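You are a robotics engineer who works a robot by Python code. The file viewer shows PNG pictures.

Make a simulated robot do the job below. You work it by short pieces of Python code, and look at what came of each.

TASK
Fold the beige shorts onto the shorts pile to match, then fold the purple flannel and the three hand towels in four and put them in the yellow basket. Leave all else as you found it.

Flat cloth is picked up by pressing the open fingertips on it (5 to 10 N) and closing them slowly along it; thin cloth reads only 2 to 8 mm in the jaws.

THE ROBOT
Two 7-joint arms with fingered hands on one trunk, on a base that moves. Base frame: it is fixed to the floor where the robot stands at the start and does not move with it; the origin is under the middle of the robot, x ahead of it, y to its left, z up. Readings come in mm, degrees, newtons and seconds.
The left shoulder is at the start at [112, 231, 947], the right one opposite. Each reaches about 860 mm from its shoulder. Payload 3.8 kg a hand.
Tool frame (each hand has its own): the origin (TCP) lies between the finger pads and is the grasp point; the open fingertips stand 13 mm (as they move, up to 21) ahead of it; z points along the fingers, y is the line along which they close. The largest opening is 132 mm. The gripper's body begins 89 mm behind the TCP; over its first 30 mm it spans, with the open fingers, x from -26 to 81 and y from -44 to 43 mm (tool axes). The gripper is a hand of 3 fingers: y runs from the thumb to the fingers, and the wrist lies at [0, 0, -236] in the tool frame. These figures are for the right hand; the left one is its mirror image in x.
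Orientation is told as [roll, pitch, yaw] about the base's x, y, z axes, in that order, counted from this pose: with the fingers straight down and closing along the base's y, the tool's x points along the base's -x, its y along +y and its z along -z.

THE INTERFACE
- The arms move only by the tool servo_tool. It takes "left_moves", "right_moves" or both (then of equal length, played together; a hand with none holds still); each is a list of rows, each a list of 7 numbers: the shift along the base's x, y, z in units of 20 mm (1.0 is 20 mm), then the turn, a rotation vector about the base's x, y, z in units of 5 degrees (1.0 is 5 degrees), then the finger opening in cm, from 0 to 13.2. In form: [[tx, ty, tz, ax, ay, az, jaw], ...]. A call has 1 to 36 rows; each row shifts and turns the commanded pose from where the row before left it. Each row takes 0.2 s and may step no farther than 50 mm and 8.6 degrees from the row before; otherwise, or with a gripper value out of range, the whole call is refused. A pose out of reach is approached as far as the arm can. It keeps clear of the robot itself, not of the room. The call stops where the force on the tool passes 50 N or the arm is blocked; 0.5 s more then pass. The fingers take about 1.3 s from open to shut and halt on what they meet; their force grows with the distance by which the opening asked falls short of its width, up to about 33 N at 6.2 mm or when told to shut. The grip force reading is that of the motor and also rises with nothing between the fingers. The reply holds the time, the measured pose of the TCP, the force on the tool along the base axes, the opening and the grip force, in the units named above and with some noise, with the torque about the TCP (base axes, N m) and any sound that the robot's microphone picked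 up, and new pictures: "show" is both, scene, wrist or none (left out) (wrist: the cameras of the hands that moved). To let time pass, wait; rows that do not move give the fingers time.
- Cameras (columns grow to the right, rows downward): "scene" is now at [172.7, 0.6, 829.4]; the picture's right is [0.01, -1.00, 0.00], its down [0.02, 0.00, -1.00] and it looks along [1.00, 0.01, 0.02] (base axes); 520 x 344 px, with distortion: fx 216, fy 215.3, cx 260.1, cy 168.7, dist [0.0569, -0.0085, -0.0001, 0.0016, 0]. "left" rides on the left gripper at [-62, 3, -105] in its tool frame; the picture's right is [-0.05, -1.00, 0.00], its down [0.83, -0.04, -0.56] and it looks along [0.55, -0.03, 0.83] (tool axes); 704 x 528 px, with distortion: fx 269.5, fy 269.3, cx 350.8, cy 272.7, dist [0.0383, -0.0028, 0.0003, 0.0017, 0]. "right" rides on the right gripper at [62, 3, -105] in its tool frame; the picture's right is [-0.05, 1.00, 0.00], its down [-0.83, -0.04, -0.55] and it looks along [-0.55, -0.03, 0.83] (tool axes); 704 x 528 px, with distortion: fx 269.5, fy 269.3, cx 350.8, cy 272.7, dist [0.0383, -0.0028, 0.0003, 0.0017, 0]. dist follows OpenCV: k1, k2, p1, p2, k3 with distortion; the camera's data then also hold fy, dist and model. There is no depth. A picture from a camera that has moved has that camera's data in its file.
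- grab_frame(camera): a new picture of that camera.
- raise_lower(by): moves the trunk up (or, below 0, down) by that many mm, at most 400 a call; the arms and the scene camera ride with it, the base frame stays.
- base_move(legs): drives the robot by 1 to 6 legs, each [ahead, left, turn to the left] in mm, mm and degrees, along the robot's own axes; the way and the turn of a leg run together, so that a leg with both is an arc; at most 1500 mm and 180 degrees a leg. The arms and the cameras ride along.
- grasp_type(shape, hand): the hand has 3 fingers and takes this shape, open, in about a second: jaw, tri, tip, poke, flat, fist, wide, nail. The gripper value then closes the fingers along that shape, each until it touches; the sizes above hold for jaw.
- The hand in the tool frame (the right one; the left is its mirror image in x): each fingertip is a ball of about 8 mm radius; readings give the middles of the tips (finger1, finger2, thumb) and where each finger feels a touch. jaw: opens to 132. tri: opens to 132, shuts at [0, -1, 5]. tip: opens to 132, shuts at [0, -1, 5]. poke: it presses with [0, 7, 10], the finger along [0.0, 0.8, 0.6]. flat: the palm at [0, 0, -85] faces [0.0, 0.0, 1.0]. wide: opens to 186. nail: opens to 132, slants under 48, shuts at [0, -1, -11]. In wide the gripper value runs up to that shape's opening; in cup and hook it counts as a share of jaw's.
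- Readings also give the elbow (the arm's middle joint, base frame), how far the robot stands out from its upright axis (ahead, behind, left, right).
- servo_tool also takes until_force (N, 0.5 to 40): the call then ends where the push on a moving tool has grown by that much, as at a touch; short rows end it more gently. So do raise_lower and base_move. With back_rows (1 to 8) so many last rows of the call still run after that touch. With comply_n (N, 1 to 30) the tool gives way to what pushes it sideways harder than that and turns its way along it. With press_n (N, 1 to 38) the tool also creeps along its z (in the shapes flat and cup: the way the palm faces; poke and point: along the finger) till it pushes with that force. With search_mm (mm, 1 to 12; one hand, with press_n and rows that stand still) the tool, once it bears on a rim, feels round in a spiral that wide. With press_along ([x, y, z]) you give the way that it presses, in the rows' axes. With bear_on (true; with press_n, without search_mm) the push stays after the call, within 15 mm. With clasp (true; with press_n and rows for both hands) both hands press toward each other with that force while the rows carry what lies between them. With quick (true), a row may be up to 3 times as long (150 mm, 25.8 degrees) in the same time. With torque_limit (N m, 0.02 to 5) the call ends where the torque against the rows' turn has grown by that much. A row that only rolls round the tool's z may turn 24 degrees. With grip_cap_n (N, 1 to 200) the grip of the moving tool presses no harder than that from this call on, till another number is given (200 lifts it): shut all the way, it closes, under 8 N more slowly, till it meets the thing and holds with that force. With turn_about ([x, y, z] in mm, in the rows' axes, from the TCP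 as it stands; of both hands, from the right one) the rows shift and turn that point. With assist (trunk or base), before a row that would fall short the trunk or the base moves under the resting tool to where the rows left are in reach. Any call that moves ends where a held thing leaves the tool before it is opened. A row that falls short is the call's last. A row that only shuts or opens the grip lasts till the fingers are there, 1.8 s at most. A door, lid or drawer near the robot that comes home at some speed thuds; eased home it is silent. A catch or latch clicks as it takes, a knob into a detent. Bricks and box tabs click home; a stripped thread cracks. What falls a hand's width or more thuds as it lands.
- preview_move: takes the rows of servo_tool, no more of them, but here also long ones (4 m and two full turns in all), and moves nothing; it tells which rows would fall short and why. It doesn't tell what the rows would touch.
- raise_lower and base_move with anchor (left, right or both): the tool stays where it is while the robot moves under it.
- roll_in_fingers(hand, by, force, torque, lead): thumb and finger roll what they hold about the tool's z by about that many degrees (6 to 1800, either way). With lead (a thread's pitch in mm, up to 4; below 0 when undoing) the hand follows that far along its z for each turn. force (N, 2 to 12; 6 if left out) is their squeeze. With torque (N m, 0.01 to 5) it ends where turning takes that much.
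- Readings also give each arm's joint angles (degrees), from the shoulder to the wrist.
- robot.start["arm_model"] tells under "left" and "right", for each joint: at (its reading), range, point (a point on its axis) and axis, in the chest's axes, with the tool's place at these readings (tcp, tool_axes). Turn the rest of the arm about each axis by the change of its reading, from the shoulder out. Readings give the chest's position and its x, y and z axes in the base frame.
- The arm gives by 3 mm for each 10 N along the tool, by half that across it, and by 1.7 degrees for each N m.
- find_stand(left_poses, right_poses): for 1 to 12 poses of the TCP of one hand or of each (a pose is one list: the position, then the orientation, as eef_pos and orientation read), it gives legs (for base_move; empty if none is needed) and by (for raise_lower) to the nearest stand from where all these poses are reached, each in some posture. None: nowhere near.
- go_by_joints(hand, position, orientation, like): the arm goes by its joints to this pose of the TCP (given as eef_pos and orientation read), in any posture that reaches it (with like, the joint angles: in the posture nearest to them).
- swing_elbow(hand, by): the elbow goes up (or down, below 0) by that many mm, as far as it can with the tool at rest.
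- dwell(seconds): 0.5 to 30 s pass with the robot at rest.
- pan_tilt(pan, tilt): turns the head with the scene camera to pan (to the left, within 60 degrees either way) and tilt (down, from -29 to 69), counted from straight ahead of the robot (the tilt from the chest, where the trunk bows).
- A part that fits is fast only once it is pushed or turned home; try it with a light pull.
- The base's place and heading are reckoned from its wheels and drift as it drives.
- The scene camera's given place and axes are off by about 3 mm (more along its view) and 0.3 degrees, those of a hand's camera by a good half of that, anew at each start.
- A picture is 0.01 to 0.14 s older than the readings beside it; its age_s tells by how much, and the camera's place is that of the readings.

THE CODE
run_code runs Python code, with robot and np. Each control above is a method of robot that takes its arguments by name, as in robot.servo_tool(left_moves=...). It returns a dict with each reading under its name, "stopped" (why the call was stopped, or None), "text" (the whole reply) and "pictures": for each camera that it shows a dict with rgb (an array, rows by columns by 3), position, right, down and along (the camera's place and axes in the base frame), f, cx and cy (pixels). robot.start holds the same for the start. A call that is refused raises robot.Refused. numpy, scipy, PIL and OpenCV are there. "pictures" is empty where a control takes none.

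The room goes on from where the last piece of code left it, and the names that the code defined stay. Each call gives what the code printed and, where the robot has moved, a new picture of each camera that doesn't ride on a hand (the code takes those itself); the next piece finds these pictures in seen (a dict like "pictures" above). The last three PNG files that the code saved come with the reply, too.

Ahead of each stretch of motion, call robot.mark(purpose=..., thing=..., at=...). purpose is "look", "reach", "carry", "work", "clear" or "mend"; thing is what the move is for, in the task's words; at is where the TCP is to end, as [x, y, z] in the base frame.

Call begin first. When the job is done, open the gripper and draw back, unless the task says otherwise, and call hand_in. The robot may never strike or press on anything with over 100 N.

Request:
begin()

```text
The code runs in /workdir/runs/start0.
t: 0.0
left_eef_pos: [479.5, 210.0, 1026.0]
left_orientation: [0.0, 0.0, -0.1]
left_wrist_force: [-0.7, -0.4, -0.3]
left_torque: [0.02, 0.03, -0.01]
left_opening: 132.0
left_grip_force: 0.0
left_shape: jaw
left_fingertips: [[-11.6, 73.9, 4.3], [11.8, 73.6, 5.2], [0.6, -74.3, 3.8]]
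left_joint angles: [163.2, 73.8, -84.3, 88.7, -56.7, 115.2, -33.8]
left_elbow: [314.2, 415.8, 1122.1]
right_eef_pos: [416.5, -139.2, 976.6]
right_orientation: [0.0, -0.2, 0.0]
right_wrist_force: [0.9, -0.2, 1.2]
right_torque: [0.02, 0.0, 0.03]
right_opening: 132.0
right_grip_force: 0.0
right_shape: jaw
right_fingertips: [[11.8, 73.6, 5.4], [-12.1, 73.2, 4.7], [0.3, -75.2, 4.1]]
right_joint angles: [144.0, 67.4, -57.0, 107.2, 123.6, -115.2, -6.7]
right_elbow: [364.0, -395.5, 1071.9]
trunk travel left (down, up): [-225.0, 257.0]
robot x, y, heading: [0.9, 4.5, 0.0]
stands out: [567.0, 301.0, 482.0, 468.0]
chest position: [69.1, 0.2, 931.8]
chest axes: [[0.8015, 0.0, -0.598], [0.0, 1.0, 0.0], [0.598, 0.0, 0.8015]]
head pan, tilt: [0.4, -1.2]
at 0 s; pictures: scene
```

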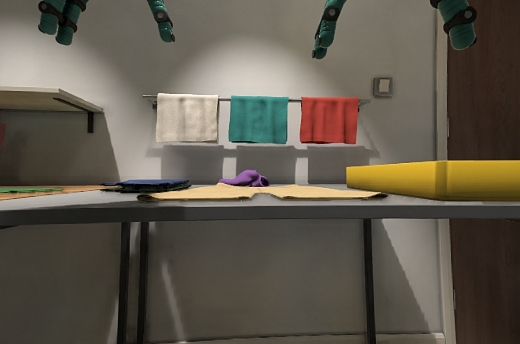

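```python
from PIL import Image
import json
print(robot.start.keys())
print(robot.start['arm_model'])
for c in ['left','right','scene']:
    r=robot.grab_frame(camera=c)
    p=r['pictures'][c]
    print({k:v for k,v in p.items() if k!='rgb'})
    im=Image.fromarray(p['rgb'])
    if c=='scene': im=im.resize((1560,1032),Image.LANCZOS)
    im.save(f'{c}.png')
print(r['text'])
```

```text
dict_keys(['stopped', 'text', 't', 'left_eef_pos', 'left_orientation', 'left_wrist_force', 'left_torque', 'left_opening', 'left_grip_force', 'left_shape', 'left_fingertips', 'left_joint angles', 'left_elbow', 'right_eef_pos', 'right_orientation', 'right_wrist_force', 'right_torque', 'right_opening', 'right_grip_force', 'right_shape', 'right_fingertips', 'right_joint angles', 'right_elbow', 'trunk travel left (down, up)', 'robot x, y, heading', 'stands out', 'chest position', 'chest axes', 'head pan, tilt', 'pictures', 'arm_model'])
{'left': {'at': [163.16, 73.75, -84.31, 88.66, -56.74, 115.16, -33.8], 'range': [[-66.0, 170.0], [-23.0, 147.0], [-147.0, 147.0], [2.0, 144.0], [-164.0, 164.0], [-115.0, 115.0], [-172.0, 172.0]], 'point': [[20.0, 173.9, 0.0], [25.9, 231.1, 38.1], [41.3, 293.1, 110.7], [81.7, 415.2, 298.6], [100.5, 363.1, 381.5], [130.7, 210.9, 511.4], [163.6, 210.9, 467.3]], 'axis': [[0.0, -0.9553, -0.2955], [-0.9571, -0.0856, 0.2767], [-0.1596, -0.6414, -0.7504], [0.9764, 0.0096, -0.2159], [-0.1494, 0.7519, -0.6421], [0.666, 0.5565, 0.4967], [-0.598, 0.0002, 0.8015]], 'slides': [False, False, False, False, False, False, False], 'tcp': [272.1, 210.9, 322.0], 'tool_axes': [[-0.8015, -0.0002, -0.598], [-0.0001, 1.0, -0.0003], [0.598, -0.0002, -0.8015]]}, 'right': {'at': [144.02, 67.41, -57.0, 107.19, 123.61, -115.17, -6.66], 'range': [[-66.0, 170.0], [-23.0, 147.0], [-147.0, 147.0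], [2.0, 144.0], [-164.0, 164.0], [-115.0, 115.0], [-172.0, 172.0]], 'point': [[20.0, -173.9, 0.0], [32.0, -232.0, 35.3], [68.3, -288.2, 105.1], [151.3, -396.9, 287.0], [145.2, -321.0, 351.5], [110.7, -139.1, 433.1], [143.6, -139.1, 389.0]], 'axis': [[0.0, -0.9553, 0.2955], [0.8092, -0.1736, -0.5612], [0.3759, -0.5812, 0.7217], [-0.9246, -0.2874, 0.2501], [-0.1704, 0.8991, 0.4033], [0.7956, -0.116, 0.5947], [0.5987, -0.0002, -0.801]], 'slides': [False, False, False, False, False, False, False], 'tcp': [252.2, -139.1, 243.8], 'tool_axes': [[-0.801, 0.0, -0.5987], [0.0001, 1.0, -0.0002], [0.5987, -0.0002, -0.801]]}}
{'position': array([ 541. ,  213.3, 1132.2]), 'right': array([ 5.110e-02, -9.987e-01, -2.000e-04]), 'down': array([-0.8308, -0.0426,  0.555 ]), 'along': array([-0.5542, -0.0281, -0.8319]), 'f': 269.5, 'cx': 350.8, 'cy': 272.7, 'fy': 269.3, 'dist': array([ 0.0383, -0.0028,  0.0003,  0.0017,  0.    ]), 'model': 'radial', 'age_s': 0.024}
{'position': array([ 356.3, -136. , 1081.8]), 'right': array([ 0.0515,  0.9987, -0.0012]), 'down': array([ 0.8295, -0.0422,  0.5569]), 'along': array([ 0.5562, -0.0297, -0.8305]), 'f': 269.5, 'cx': 350.8, 'cy': 272.7, 'fy': 269.3, 'dist': array([ 0.0383, -0.0028,  0.0003,  0.0017,  0.    ]), 'model': 'radial', 'age_s': 0.019}
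{'position': array([1.727e+02, 6.000e-01, 8.294e+02]), 'right': array([ 0.0073, -1.    ,  0.    ]), 'down': array([ 2.150e-02,  2.000e-04, -9.998e-01]), 'along': array([0.9997, 0.0073, 0.0215]), 'f': 216.0, 'cx': 260.1, 'cy': 168.7, 'fy': 215.3, 'dist': array([ 0.0569, -0.0085, -0.0001,  0.0016,  0.    ]), 'model': 'radial', 'age_s': 0.047}
taken
at 0 s; pictures: left.png, right.png, scene.png
```

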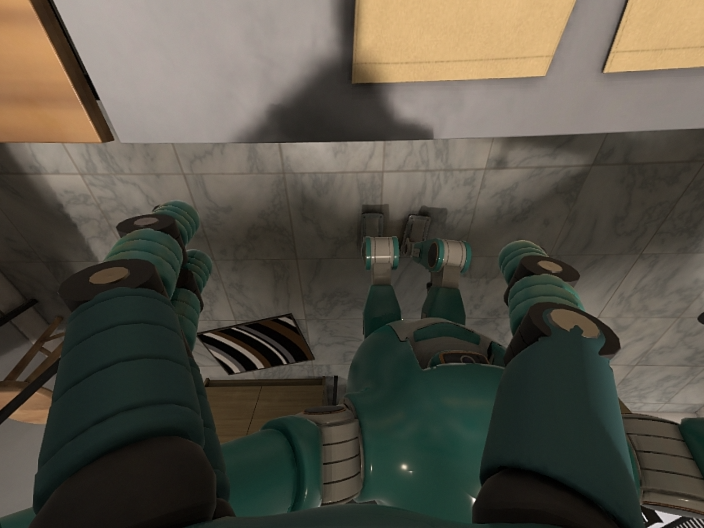

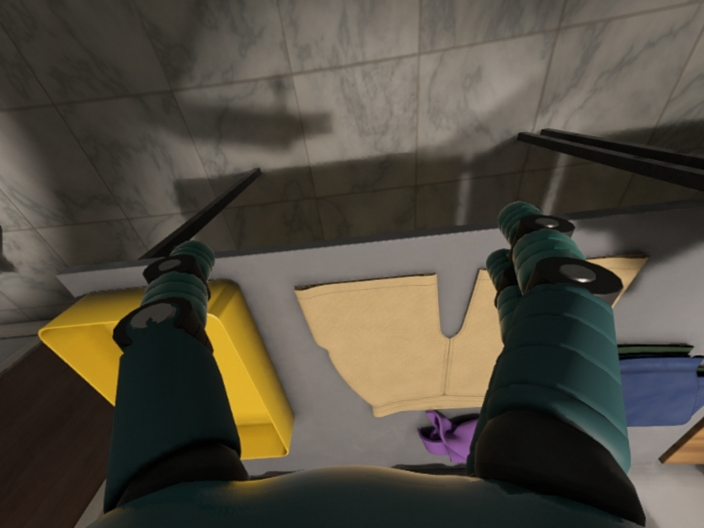

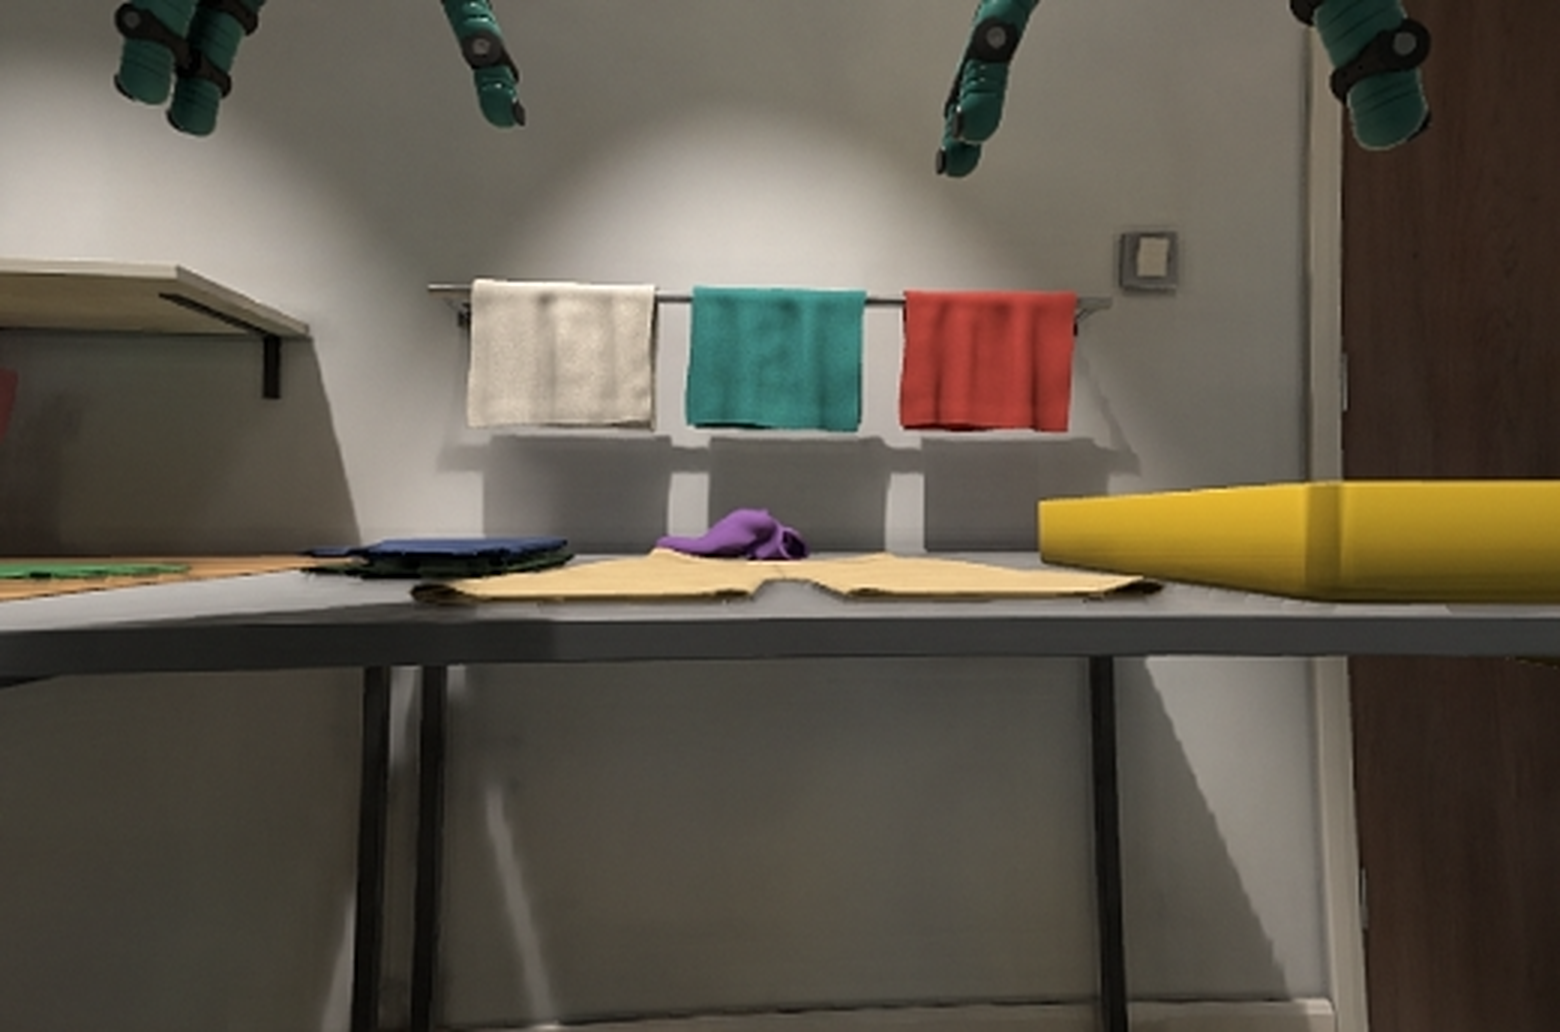

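```python
import cv2, time
from scipy.spatial.transform import Rotation as Rot
from PIL import ImageDraw
np.set_printoptions(precision=1,suppress=True)
pic0={c:robot.grab_frame(camera=c)['pictures'][c] for c in ['left','right','scene']}
def KD(p):
    K=np.array([[p['f'],0,p['cx']],[0,p.get('fy',p['f']),p['cy']],[0,0,1.]])
    return K,np.array(p['dist'],float)
def ray(p,u,v):
    K,D=KD(p)
    n=cv2.undistortPointsIter(np.array([[[u,v]]],float),K,D,None,None,(cv2.TERM_CRITERIA_COUNT|cv2.TERM_CRITERIA_EPS,50,1e-9))[0,0]
    d=n[0]*np.array(p['right'])+n[1]*np.array(p['down'])+np.array(p['along'])
    return np.array(p['position'],float),d/np.linalg.norm(d)
def onz(p,u,v,z):
    o,d=ray(p,u,v); return o+d*(z-o[2])/d[2]
def onx(p,u,v,x):
    o,d=ray(p,u,v); return o+d*(x-o[0])/d[0]
def proj(p,P):
    P=np.atleast_2d(np.array(P,float))-np.array(p['position'])
    X=P@np.array(p['right']);Y=P@np.array(p['down']);Z=P@np.array(p['along'])
    Zs=np.where(Z>1,Z,1)
    x=X/Zs;y=Y/Zs;r2=x*x+y*y
    k1,k2,p1,p2,k3=p['dist']
    f=1+k1*r2+k2*r2**2+k3*r2**3
    xd=x*f+2*p1*x*y+p2*(r2+2*x*x); yd=y*f+p1*(r2+2*y*y)+2*p2*x*y
    u=p['f']*xd+p['cx']; v=p.get('fy',p['f'])*yd+p['cy']
    bad=(Z<=1)|(r2>4.5)
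    u=np.where(bad,-1e4,u);v=np.where(bad,-1e4,v)
    return np.stack([u,v],1)
def tri(obs):
    A=np.zeros((3,3));b=np.zeros(3)
    for p,u,v in obs:
        o,d=ray(p,u,v);M=np.eye(3)-np.outer(d,d);A+=M;b+=M@o
    X=np.linalg.solve(A,b)
    err=[np.linalg.norm(proj(p,X)[0]-[u,v]) for p,u,v in obs]
    return X,np.array(err)
def ortho(p,z,xr=(380,1100),yr=(-650,750),s=1.0,name=None,grid=50,marks=None):
    xs=np.arange(xr[1],xr[0],-1/s);ys=np.arange(yr[1],yr[0],-1/s)
    Y,X=np.meshgrid(ys,xs)
    uv=proj(p,np.stack([X.ravel(),Y.ravel(),np.full(X.size,z)],1)).astype(np.float32)
    img=cv2.remap(p['rgb'],uv[:,0].reshape(X.shape),uv[:,1].reshape(X.shape),cv2.INTER_CUBIC)
    if name:
        im=Image.fromarray(img).convert('RGBA');ov=Image.new('RGBA',im.size,(0,0,0,0));d=ImageDraw.Draw(ov)
        if grid:
            for x in range(int(np.ceil(xr[0]/grid))*grid,xr[1],grid):
                v=(xr[1]-x)*s;d.line([(0,v),(im.size[0],v)],fill=(255,255,255,90 if x%100==0 else 40));d.text((2,v+1),str(x),fill=(255,0,0,255))
            for y in range(int(np.ceil(yr[0]/grid))*grid,yr[1],grid):
                u=(yr[1]-y)*s;d.line([(u,0),(u,im.size[1])],fill=(255,255,255,90 if y%100==0 else 40));d.text((u+2,2),str(y),fill=(255,0,0,255))
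        for m in (marks or []):
            u=(yr[1]-m[1])*s;v=(xr[1]-m[0])*s;d.ellipse([u-4,v-4,u+4,v+4],outline=(0,255,0,255))
        Image.alpha_composite(im,ov).convert('RGB').save(name)
    return img
def save(p,name,s=None,box=None):
    im=Image.fromarray(p['rgb'])
    if box: im=im.crop(box)
    if s is None: s=min(1500/im.size[0],1100/im.size[1])
    im.resize((int(im.size[0]*s),int(im.size[1]*s)),Image.BICUBIC).save(name)
def snap(c): return robot.grab_frame(camera=c)['pictures'][c]
robot.mark(purpose='look',thing='the things on the table',at=[480,210,1280])
r=robot.raise_lower(by=250)
print(r['text'])
r=robot.pan_tilt(pan=0,tilt=30)
print(r['text'])
S1=r['pictures']['scene'];print({k:v for k,v in S1.items() if k!='rgb'})
L1=snap('left');R1=snap('right')
save(L1,'l.png',1.5);save(R1,'r.png',1.5);save(S1,'s.png',3)
```

```text
t: 3.6
left_eef_pos: [483.6, 211.1, 1275.0]
left_orientation: [-0.1, 0.3, -0.1]
left_wrist_force: [0.4, 0.3, -0.2]
left_torque: [-0.06, 0.0, 0.02]
left_opening: 132.0
left_grip_force: 0.2
left_shape: jaw
left_fingertips: [[-11.6, 73.9, 4.3], [11.8, 73.6, 5.2], [0.6, -74.3, 3.8]]
left_joint angles: [125.4, 58.4, -77.1, 67.8, -65.1, 115.1, -47.6]
left_elbow: [268.9, 369.5, 1375.2]
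right_eef_pos: [419.2, -139.2, 1222.9]
right_orientation: [-0.1, 0.2, 0.0]
right_wrist_force: [0.7, 0.1, 0.8]
right_torque: [0.0, 0.04, 0.02]
right_opening: 132.0
right_grip_force: 0.1
right_shape: jaw
right_fingertips: [[11.8, 73.6, 5.4], [-12.1, 73.2, 4.7], [0.3, -75.2, 4.1]]
right_joint angles: [112.2, 55.9, -56.9, 91.0, 113.3, -115.3, -21.7]
right_elbow: [292.7, -376.5, 1326.6]
trunk travel left (down, up): [-475.0, 7.0]
robot x, y, heading: [1.0, 4.5, 0.0]
stands out: [570.0, 280.0, 438.0, 447.0]
chest position: [-9.9, 0.1, 1179.0]
chest axes: [[0.9877, 0.0, -0.1563], [0.0, 1.0, 0.0], [0.1563, 0.0, 0.9877]]
head pan, tilt: [0.4, -1.2]
t: 5.0
left_eef_pos: [479.3, 210.0, 1275.7]
left_orientation: [-0.1, 0.1, -0.2]
left_wrist_force: [-0.1, 0.0, 0.5]
left_torque: [-0.02, 0.02, -0.02]
left_opening: 132.0
left_grip_force: 0.0
left_shape: jaw
left_fingertips: [[-11.6, 73.9, 4.3], [11.8, 73.6, 5.2], [0.6, -74.3, 3.8]]
left_joint angles: [125.5, 58.5, -77.0, 68.0, -65.1, 115.1, -47.5]
left_elbow: [265.7, 371.3, 1373.5]
right_eef_pos: [416.7, -139.2, 1225.8]
right_orientation: [-0.1, 0.1, 0.0]
right_wrist_force: [-0.2, -0.1, 0.3]
right_torque: [0.01, -0.01, -0.01]
right_opening: 132.0
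right_grip_force: 0.0
right_shape: jaw
right_fingertips: [[11.8, 73.6, 5.4], [-12.1, 73.2, 4.7], [0.3, -75.2, 4.1]]
right_joint angles: [112.3, 55.9, -56.8, 91.0, 113.4, -115.3, -21.7]
right_elbow: [295.6, -374.7, 1322.4]
trunk travel left (down, up): [-475.0, 7.0]
robot x, y, heading: [0.9, 4.5, 0.0]
stands out: [567.0, 280.0, 438.0, 447.0]
chest position: [-11.3, 0.6, 1177.6]
chest axes: [[0.988, 0.0, -0.1545], [0.0, 1.0, 0.0], [0.1545, 0.0, 0.988]]
head pan, tilt: [0.0, 30.0]
{'position': array([ 198.6,    0. , 1059.2]), 'right': array([ 0., -1.,  0.]), 'down': array([-0.5, -0. , -0.9]), 'along': array([ 0.9,  0. , -0.5]), 'f': 216.0, 'cx': 260.1, 'cy': 168.7, 'fy': 215.3, 'dist': array([ 0.1, -0. , -0. ,  0. ,  0. ]), 'model': 'radial', 'age_s': 0.025}
at 5 s; pictures: scene, l.png, r.png, s.png
```

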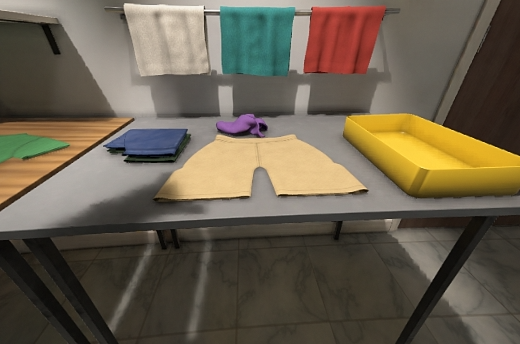

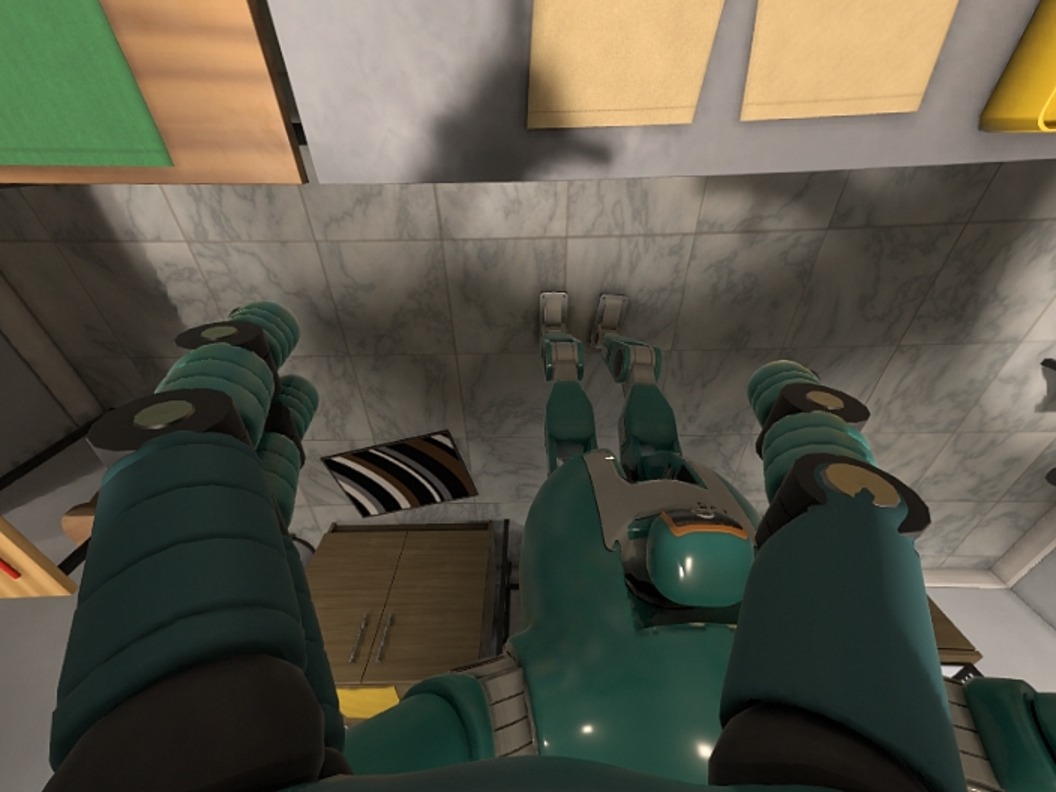

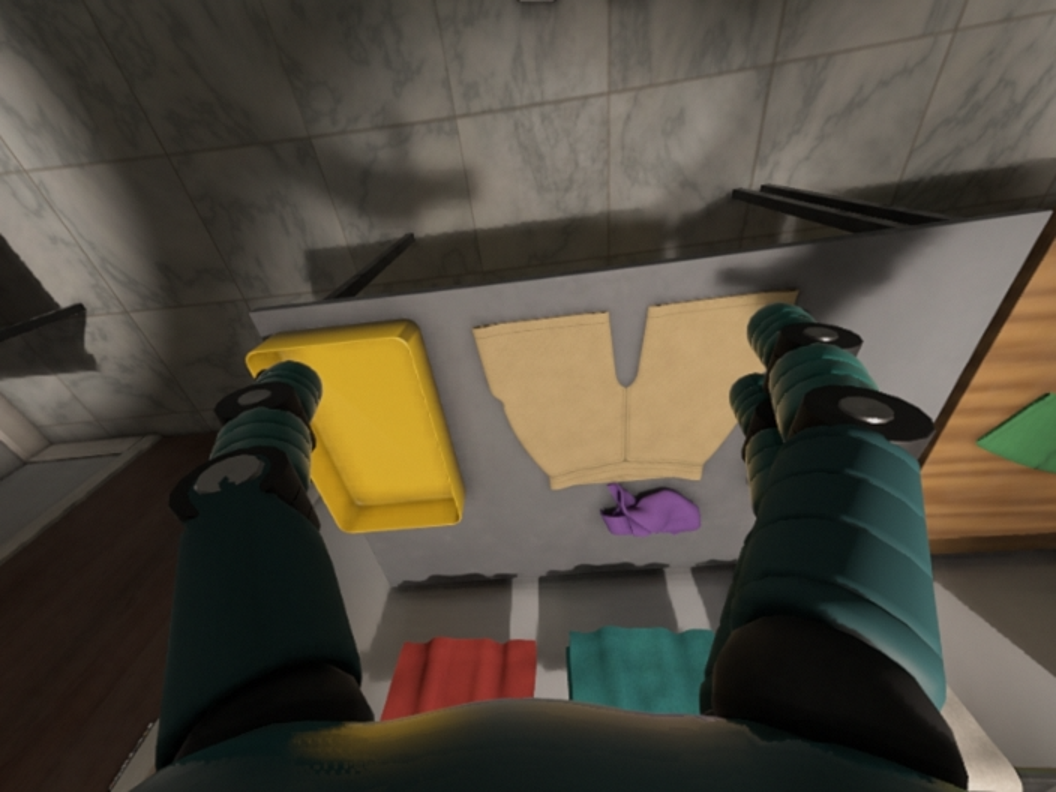

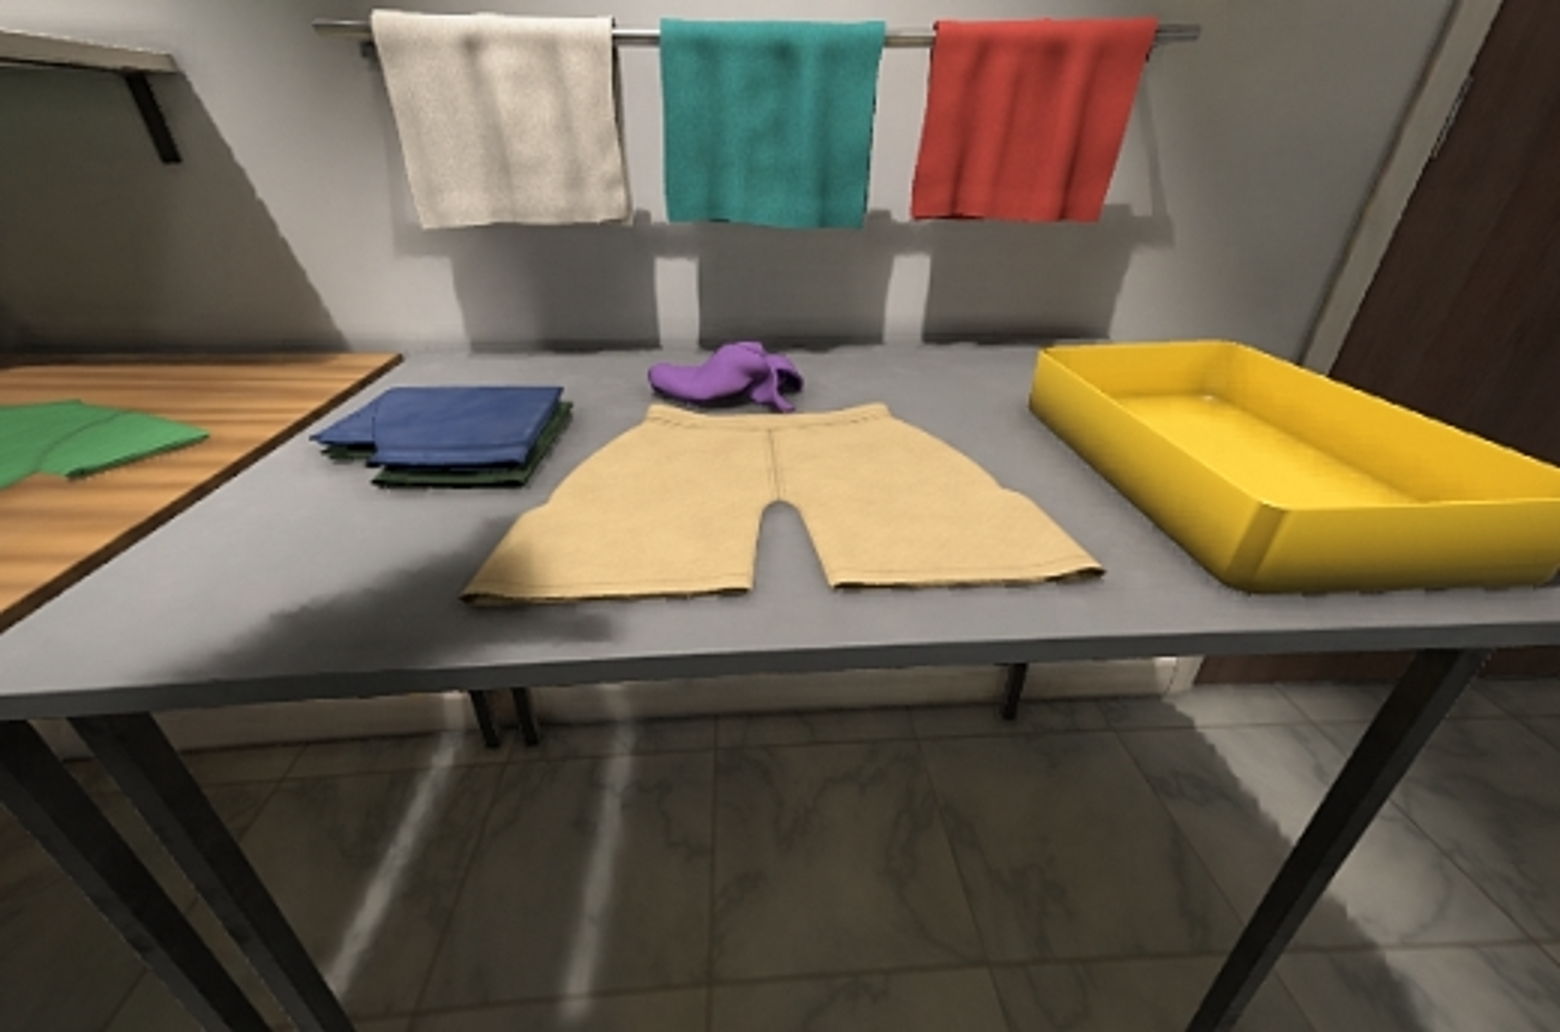

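```python
L0,R0,S0=pic0['left'],pic0['right'],pic0['scene']
def T(*o): 
    X,e=tri([(p,u/s,v/s) for p,u,v,s in o]); print(X,e); return X
T((L1,528,128,1.5),(S1,461,598,3),(R1,797,291,1.5),(L0,353,83,1),(R0,648,258,1))
T((L1,693,123,1.5),(S1,752,590,3),(R1,649,306,1.5),(L0,545,76,1))
T((L1,740,121,1.5),(S1,833,585,3),(R1,608,312,1.5),(L0,603,72,1),(R0,436,274,1))
T((L1,918,111,1.5),(S1,1105,571,3),(R1,472,328,1.5),(R0,295,290,1))
print('waist');T((S1,886,403,3),(R1,552,489,1.5),(R0,376,416,1),(S0,884,553,3))
T((S1,651,405,3),(R1,700,479,1.5))
print('table corner left');T((L1,318,183,1.5),(R1,1050,211,1.5),(L0,119,142,1))
print('towels')
T((S1,373,11,3),(S0,472,280,3));T((S1,612,17,3),(S0,655,286,3));T((S1,423,228,3),(S0,470,428,3));T((S1,629,220,3),(S0,655,423,3))
T((S1,661,18,3),(S0,694,286,3));T((S1,884,21,3),(S0,866,291,3));T((S1,668,221,3),(S0,688,427,3));T((S1,862,228,3),(S0,860,431,3),(R1,570,633,1.5))
T((S1,937,21,3),(S0,905,291,3));T((S1,1158,18,3),(S0,1076,293,3));T((S1,912,219,3),(S0,901,427,3),(R1,536,641,1.5));T((S1,1098,221,3),(S0,1068,431,3),(R1,404,642,1.5))
print('rail');T((S1,314,27,3),(S0,428,289,3));T((S1,1199,32,3),(S0,1110,303,3))
ortho(S1,750,xr=(400,1300),yr=(-800,800),s=1,name='o1.png')
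ortho(R1,750,xr=(400,1300),yr=(-800,800),s=1,name='o2.png')
save(S1,'z.png',box=(95,115,205,175))
```

```text
[547.3 212.1 788.7] [0.3 0.9 0.2 0.5 1.4]
[558.8  19.4 786.1] [2.  0.8 1.8 2.5]
[563.  -35.4 786.4] [1.3 0.7 1.1 2.7 1. ]
[ 576.  -226.1  790.3] [4.1 0.9 1.1 1.8]
waist
[ 892.9 -114.8  792.8] [1.3 0.7 0.2 1.8]
[873.  143.  798.9] [0.2 0.3]
table corner left
[474.4 480.3 775.7] [0.6 1.2 2.5]
towels
[1051.6  420.8 1153.9] [0.9 0.6]
[1073.2  180.7 1156. ] [0.3 0.2]
[1042.8  422.7  952.9] [0.3 0.2]
[1059.5  181.3  963. ] [0.7 0.6]
[1070.8  127.3 1155.3] [0.1 0. ]
[1091.6 -112.9 1154.8] [0.3 0.2]
[1078.3  138.1  960.2] [0.4 0.4]
[1075.1 -100.7  953.8] [0.3 0.7 1.3]
[1090.5 -168.8 1154. ] [0.  0.1]
[1106.7 -412.1 1153.3] [0.1 0.1]
[1084.6 -160.8  961.3] [0.6 0.4 1.5]
[1089.6 -392.9  954.7] [0.2 0.3 0.7]
rail
[1042.5  477.  1138.3] [0.1 0.1]
[1113.2 -462.9 1140.5] [0.1 0.1]
at 5 s; pictures: o1.png, o2.png, z.png
```

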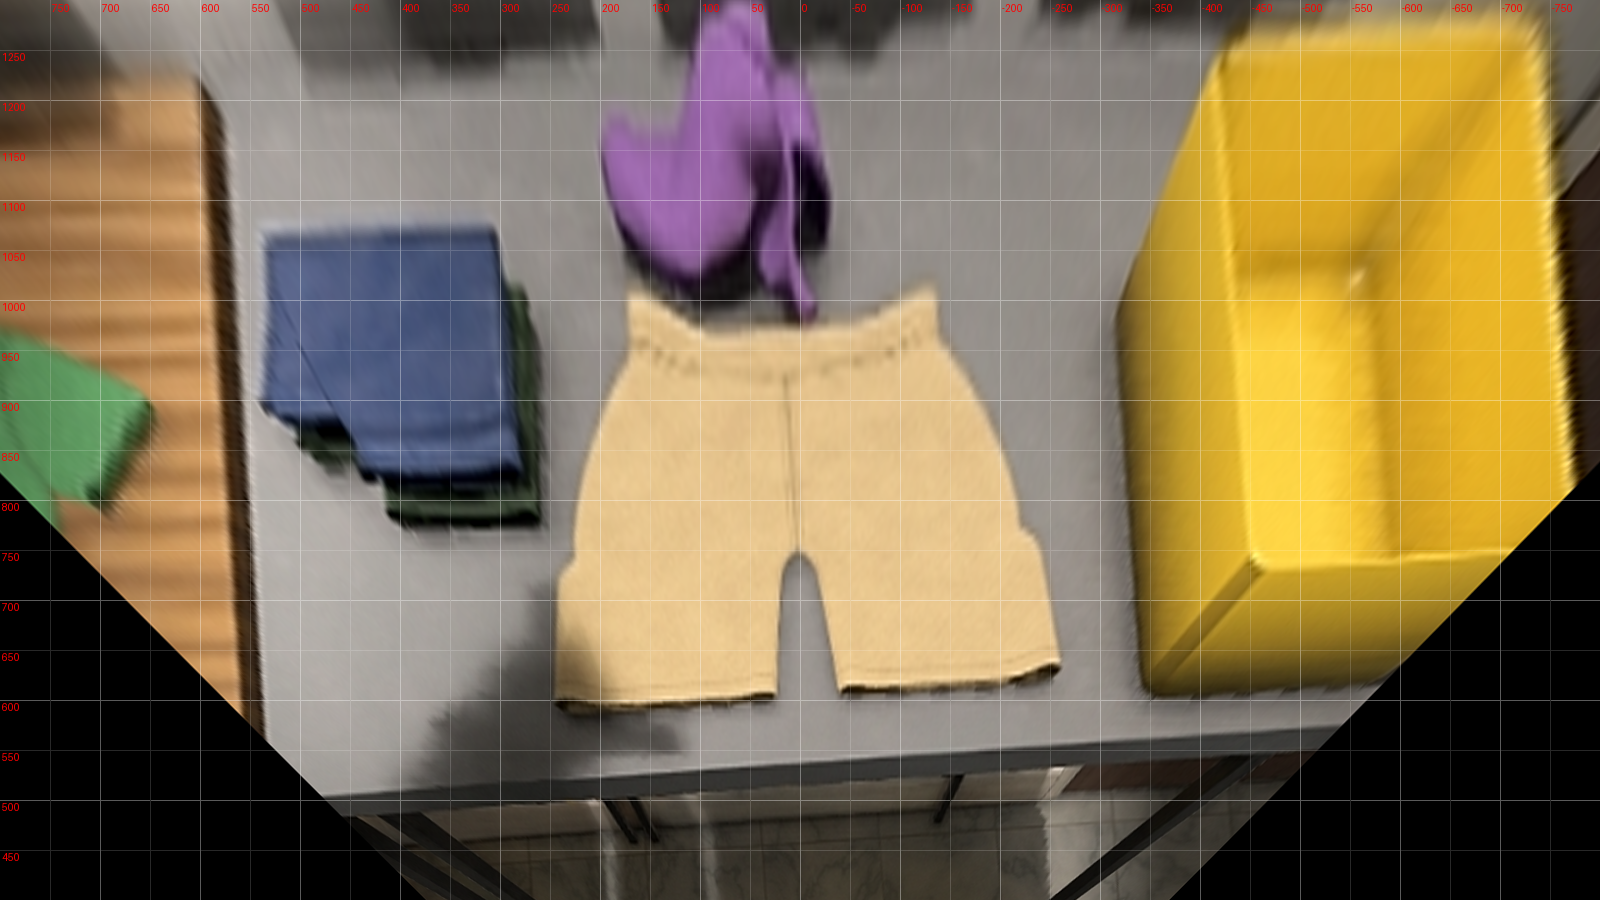

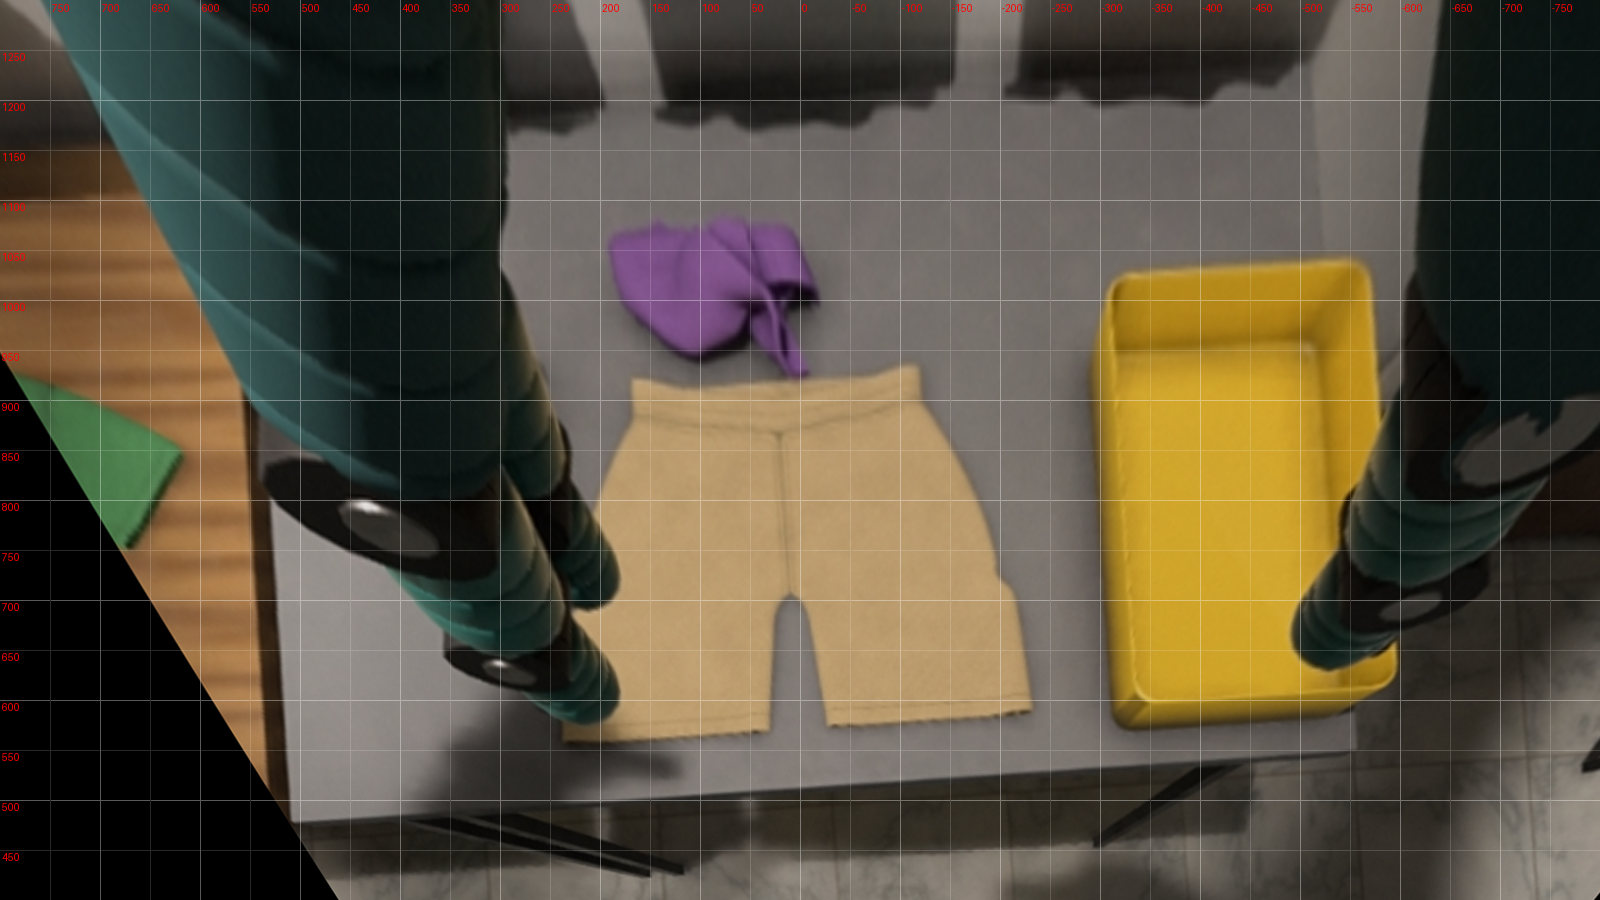

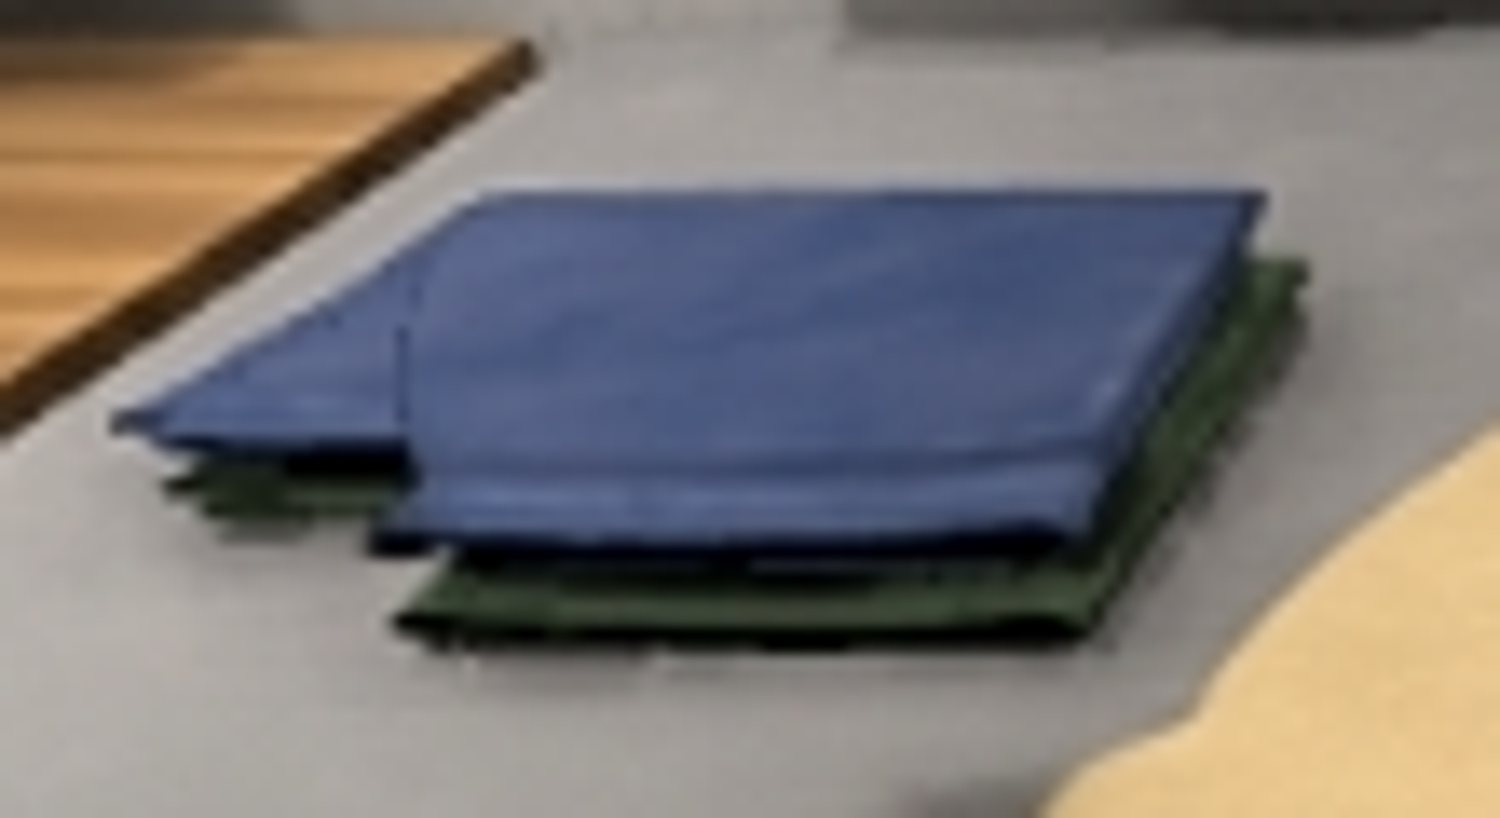

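```python
ortho(S1,805,xr=(650,1050),yr=(150,600),s=2.5,name='o1.png')
ortho(R0,805,xr=(650,1050),yr=(150,600),s=2.5,name='o2.png')
save(S0,'z.png',box=(90,165,200,205))
```

```text
at 5 s; pictures: o1.png, o2.png, z.png
```

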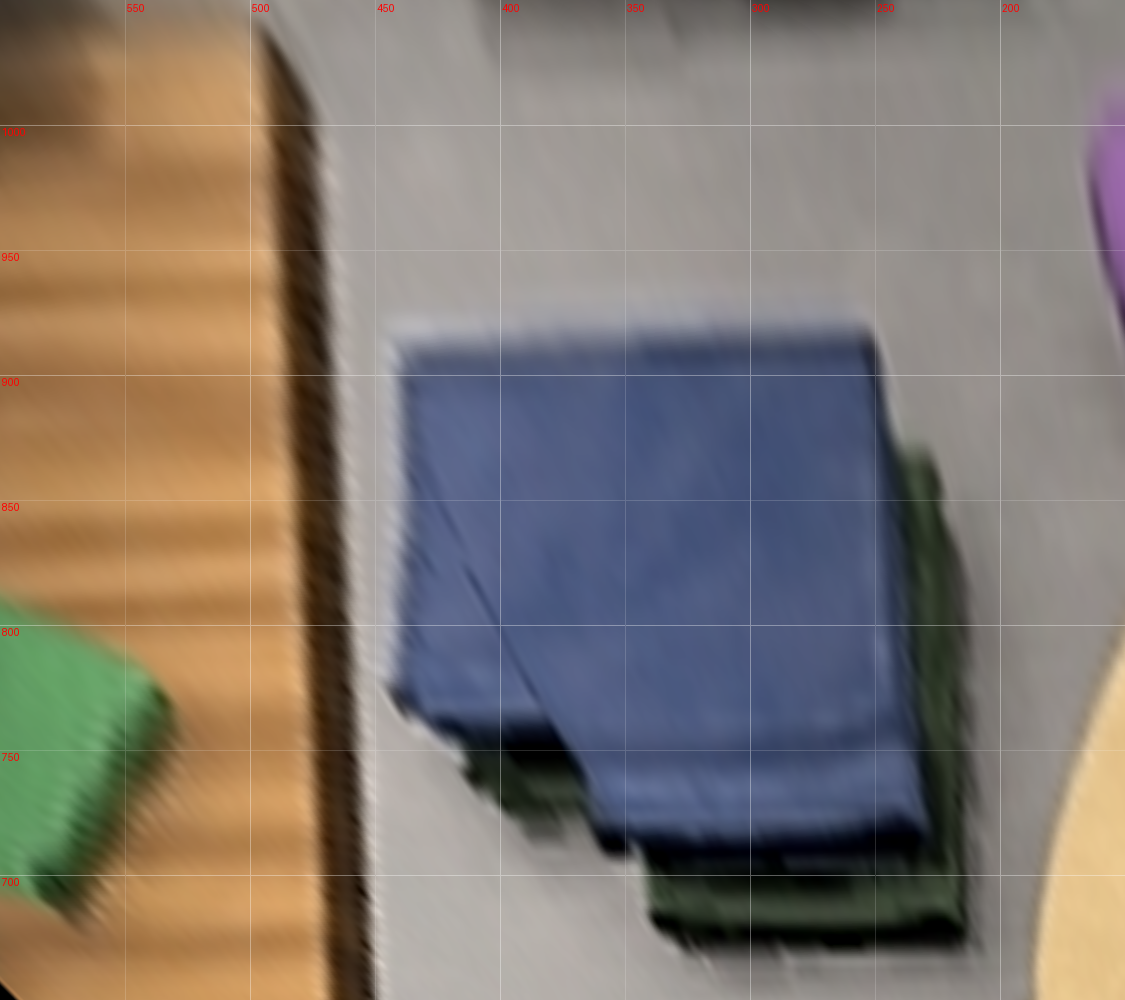

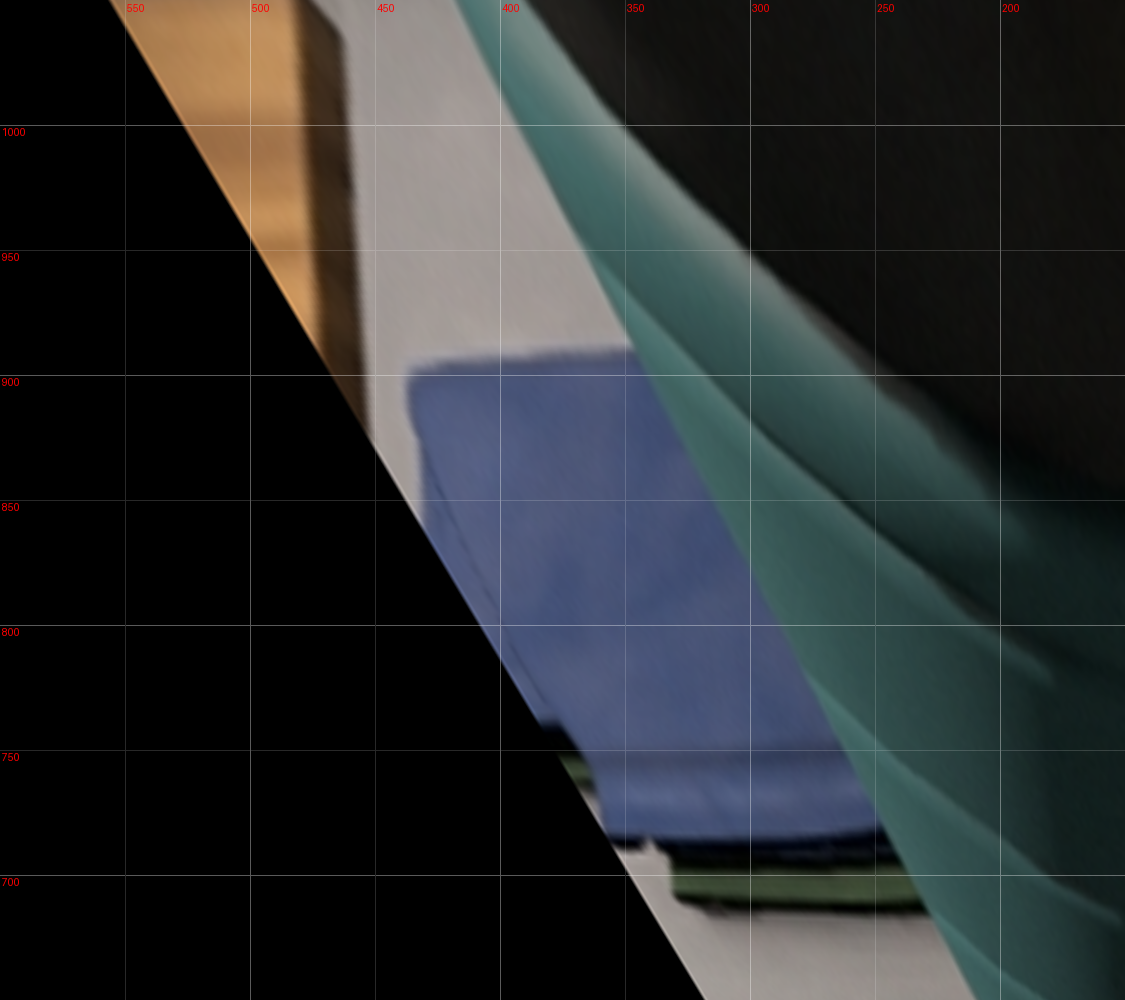

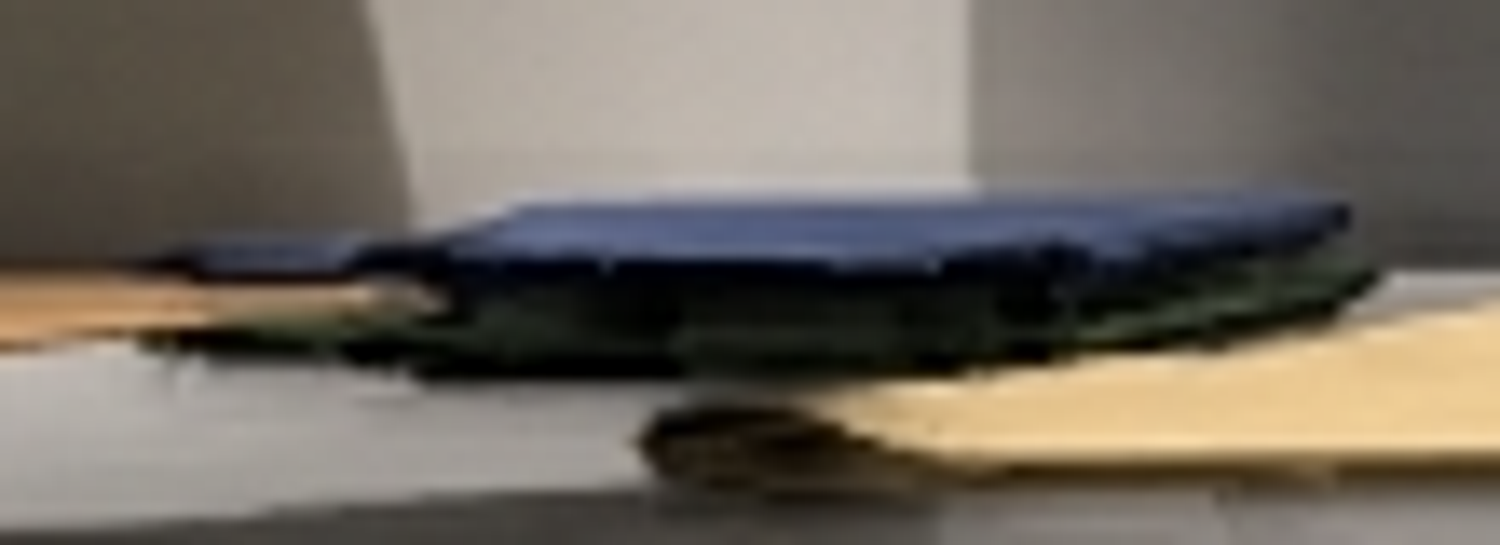

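```python
ortho(S1,786,xr=(430,1200),yr=(-650,650),s=1.2,name='o1.png')
ortho(R1,786,xr=(430,1200),yr=(-650,650),s=1.2,name='o2.png')
save(R0,'z.png',box=(600,320,704,440))
```

```text
at 5 s; pictures: o1.png, o2.png, z.png
```

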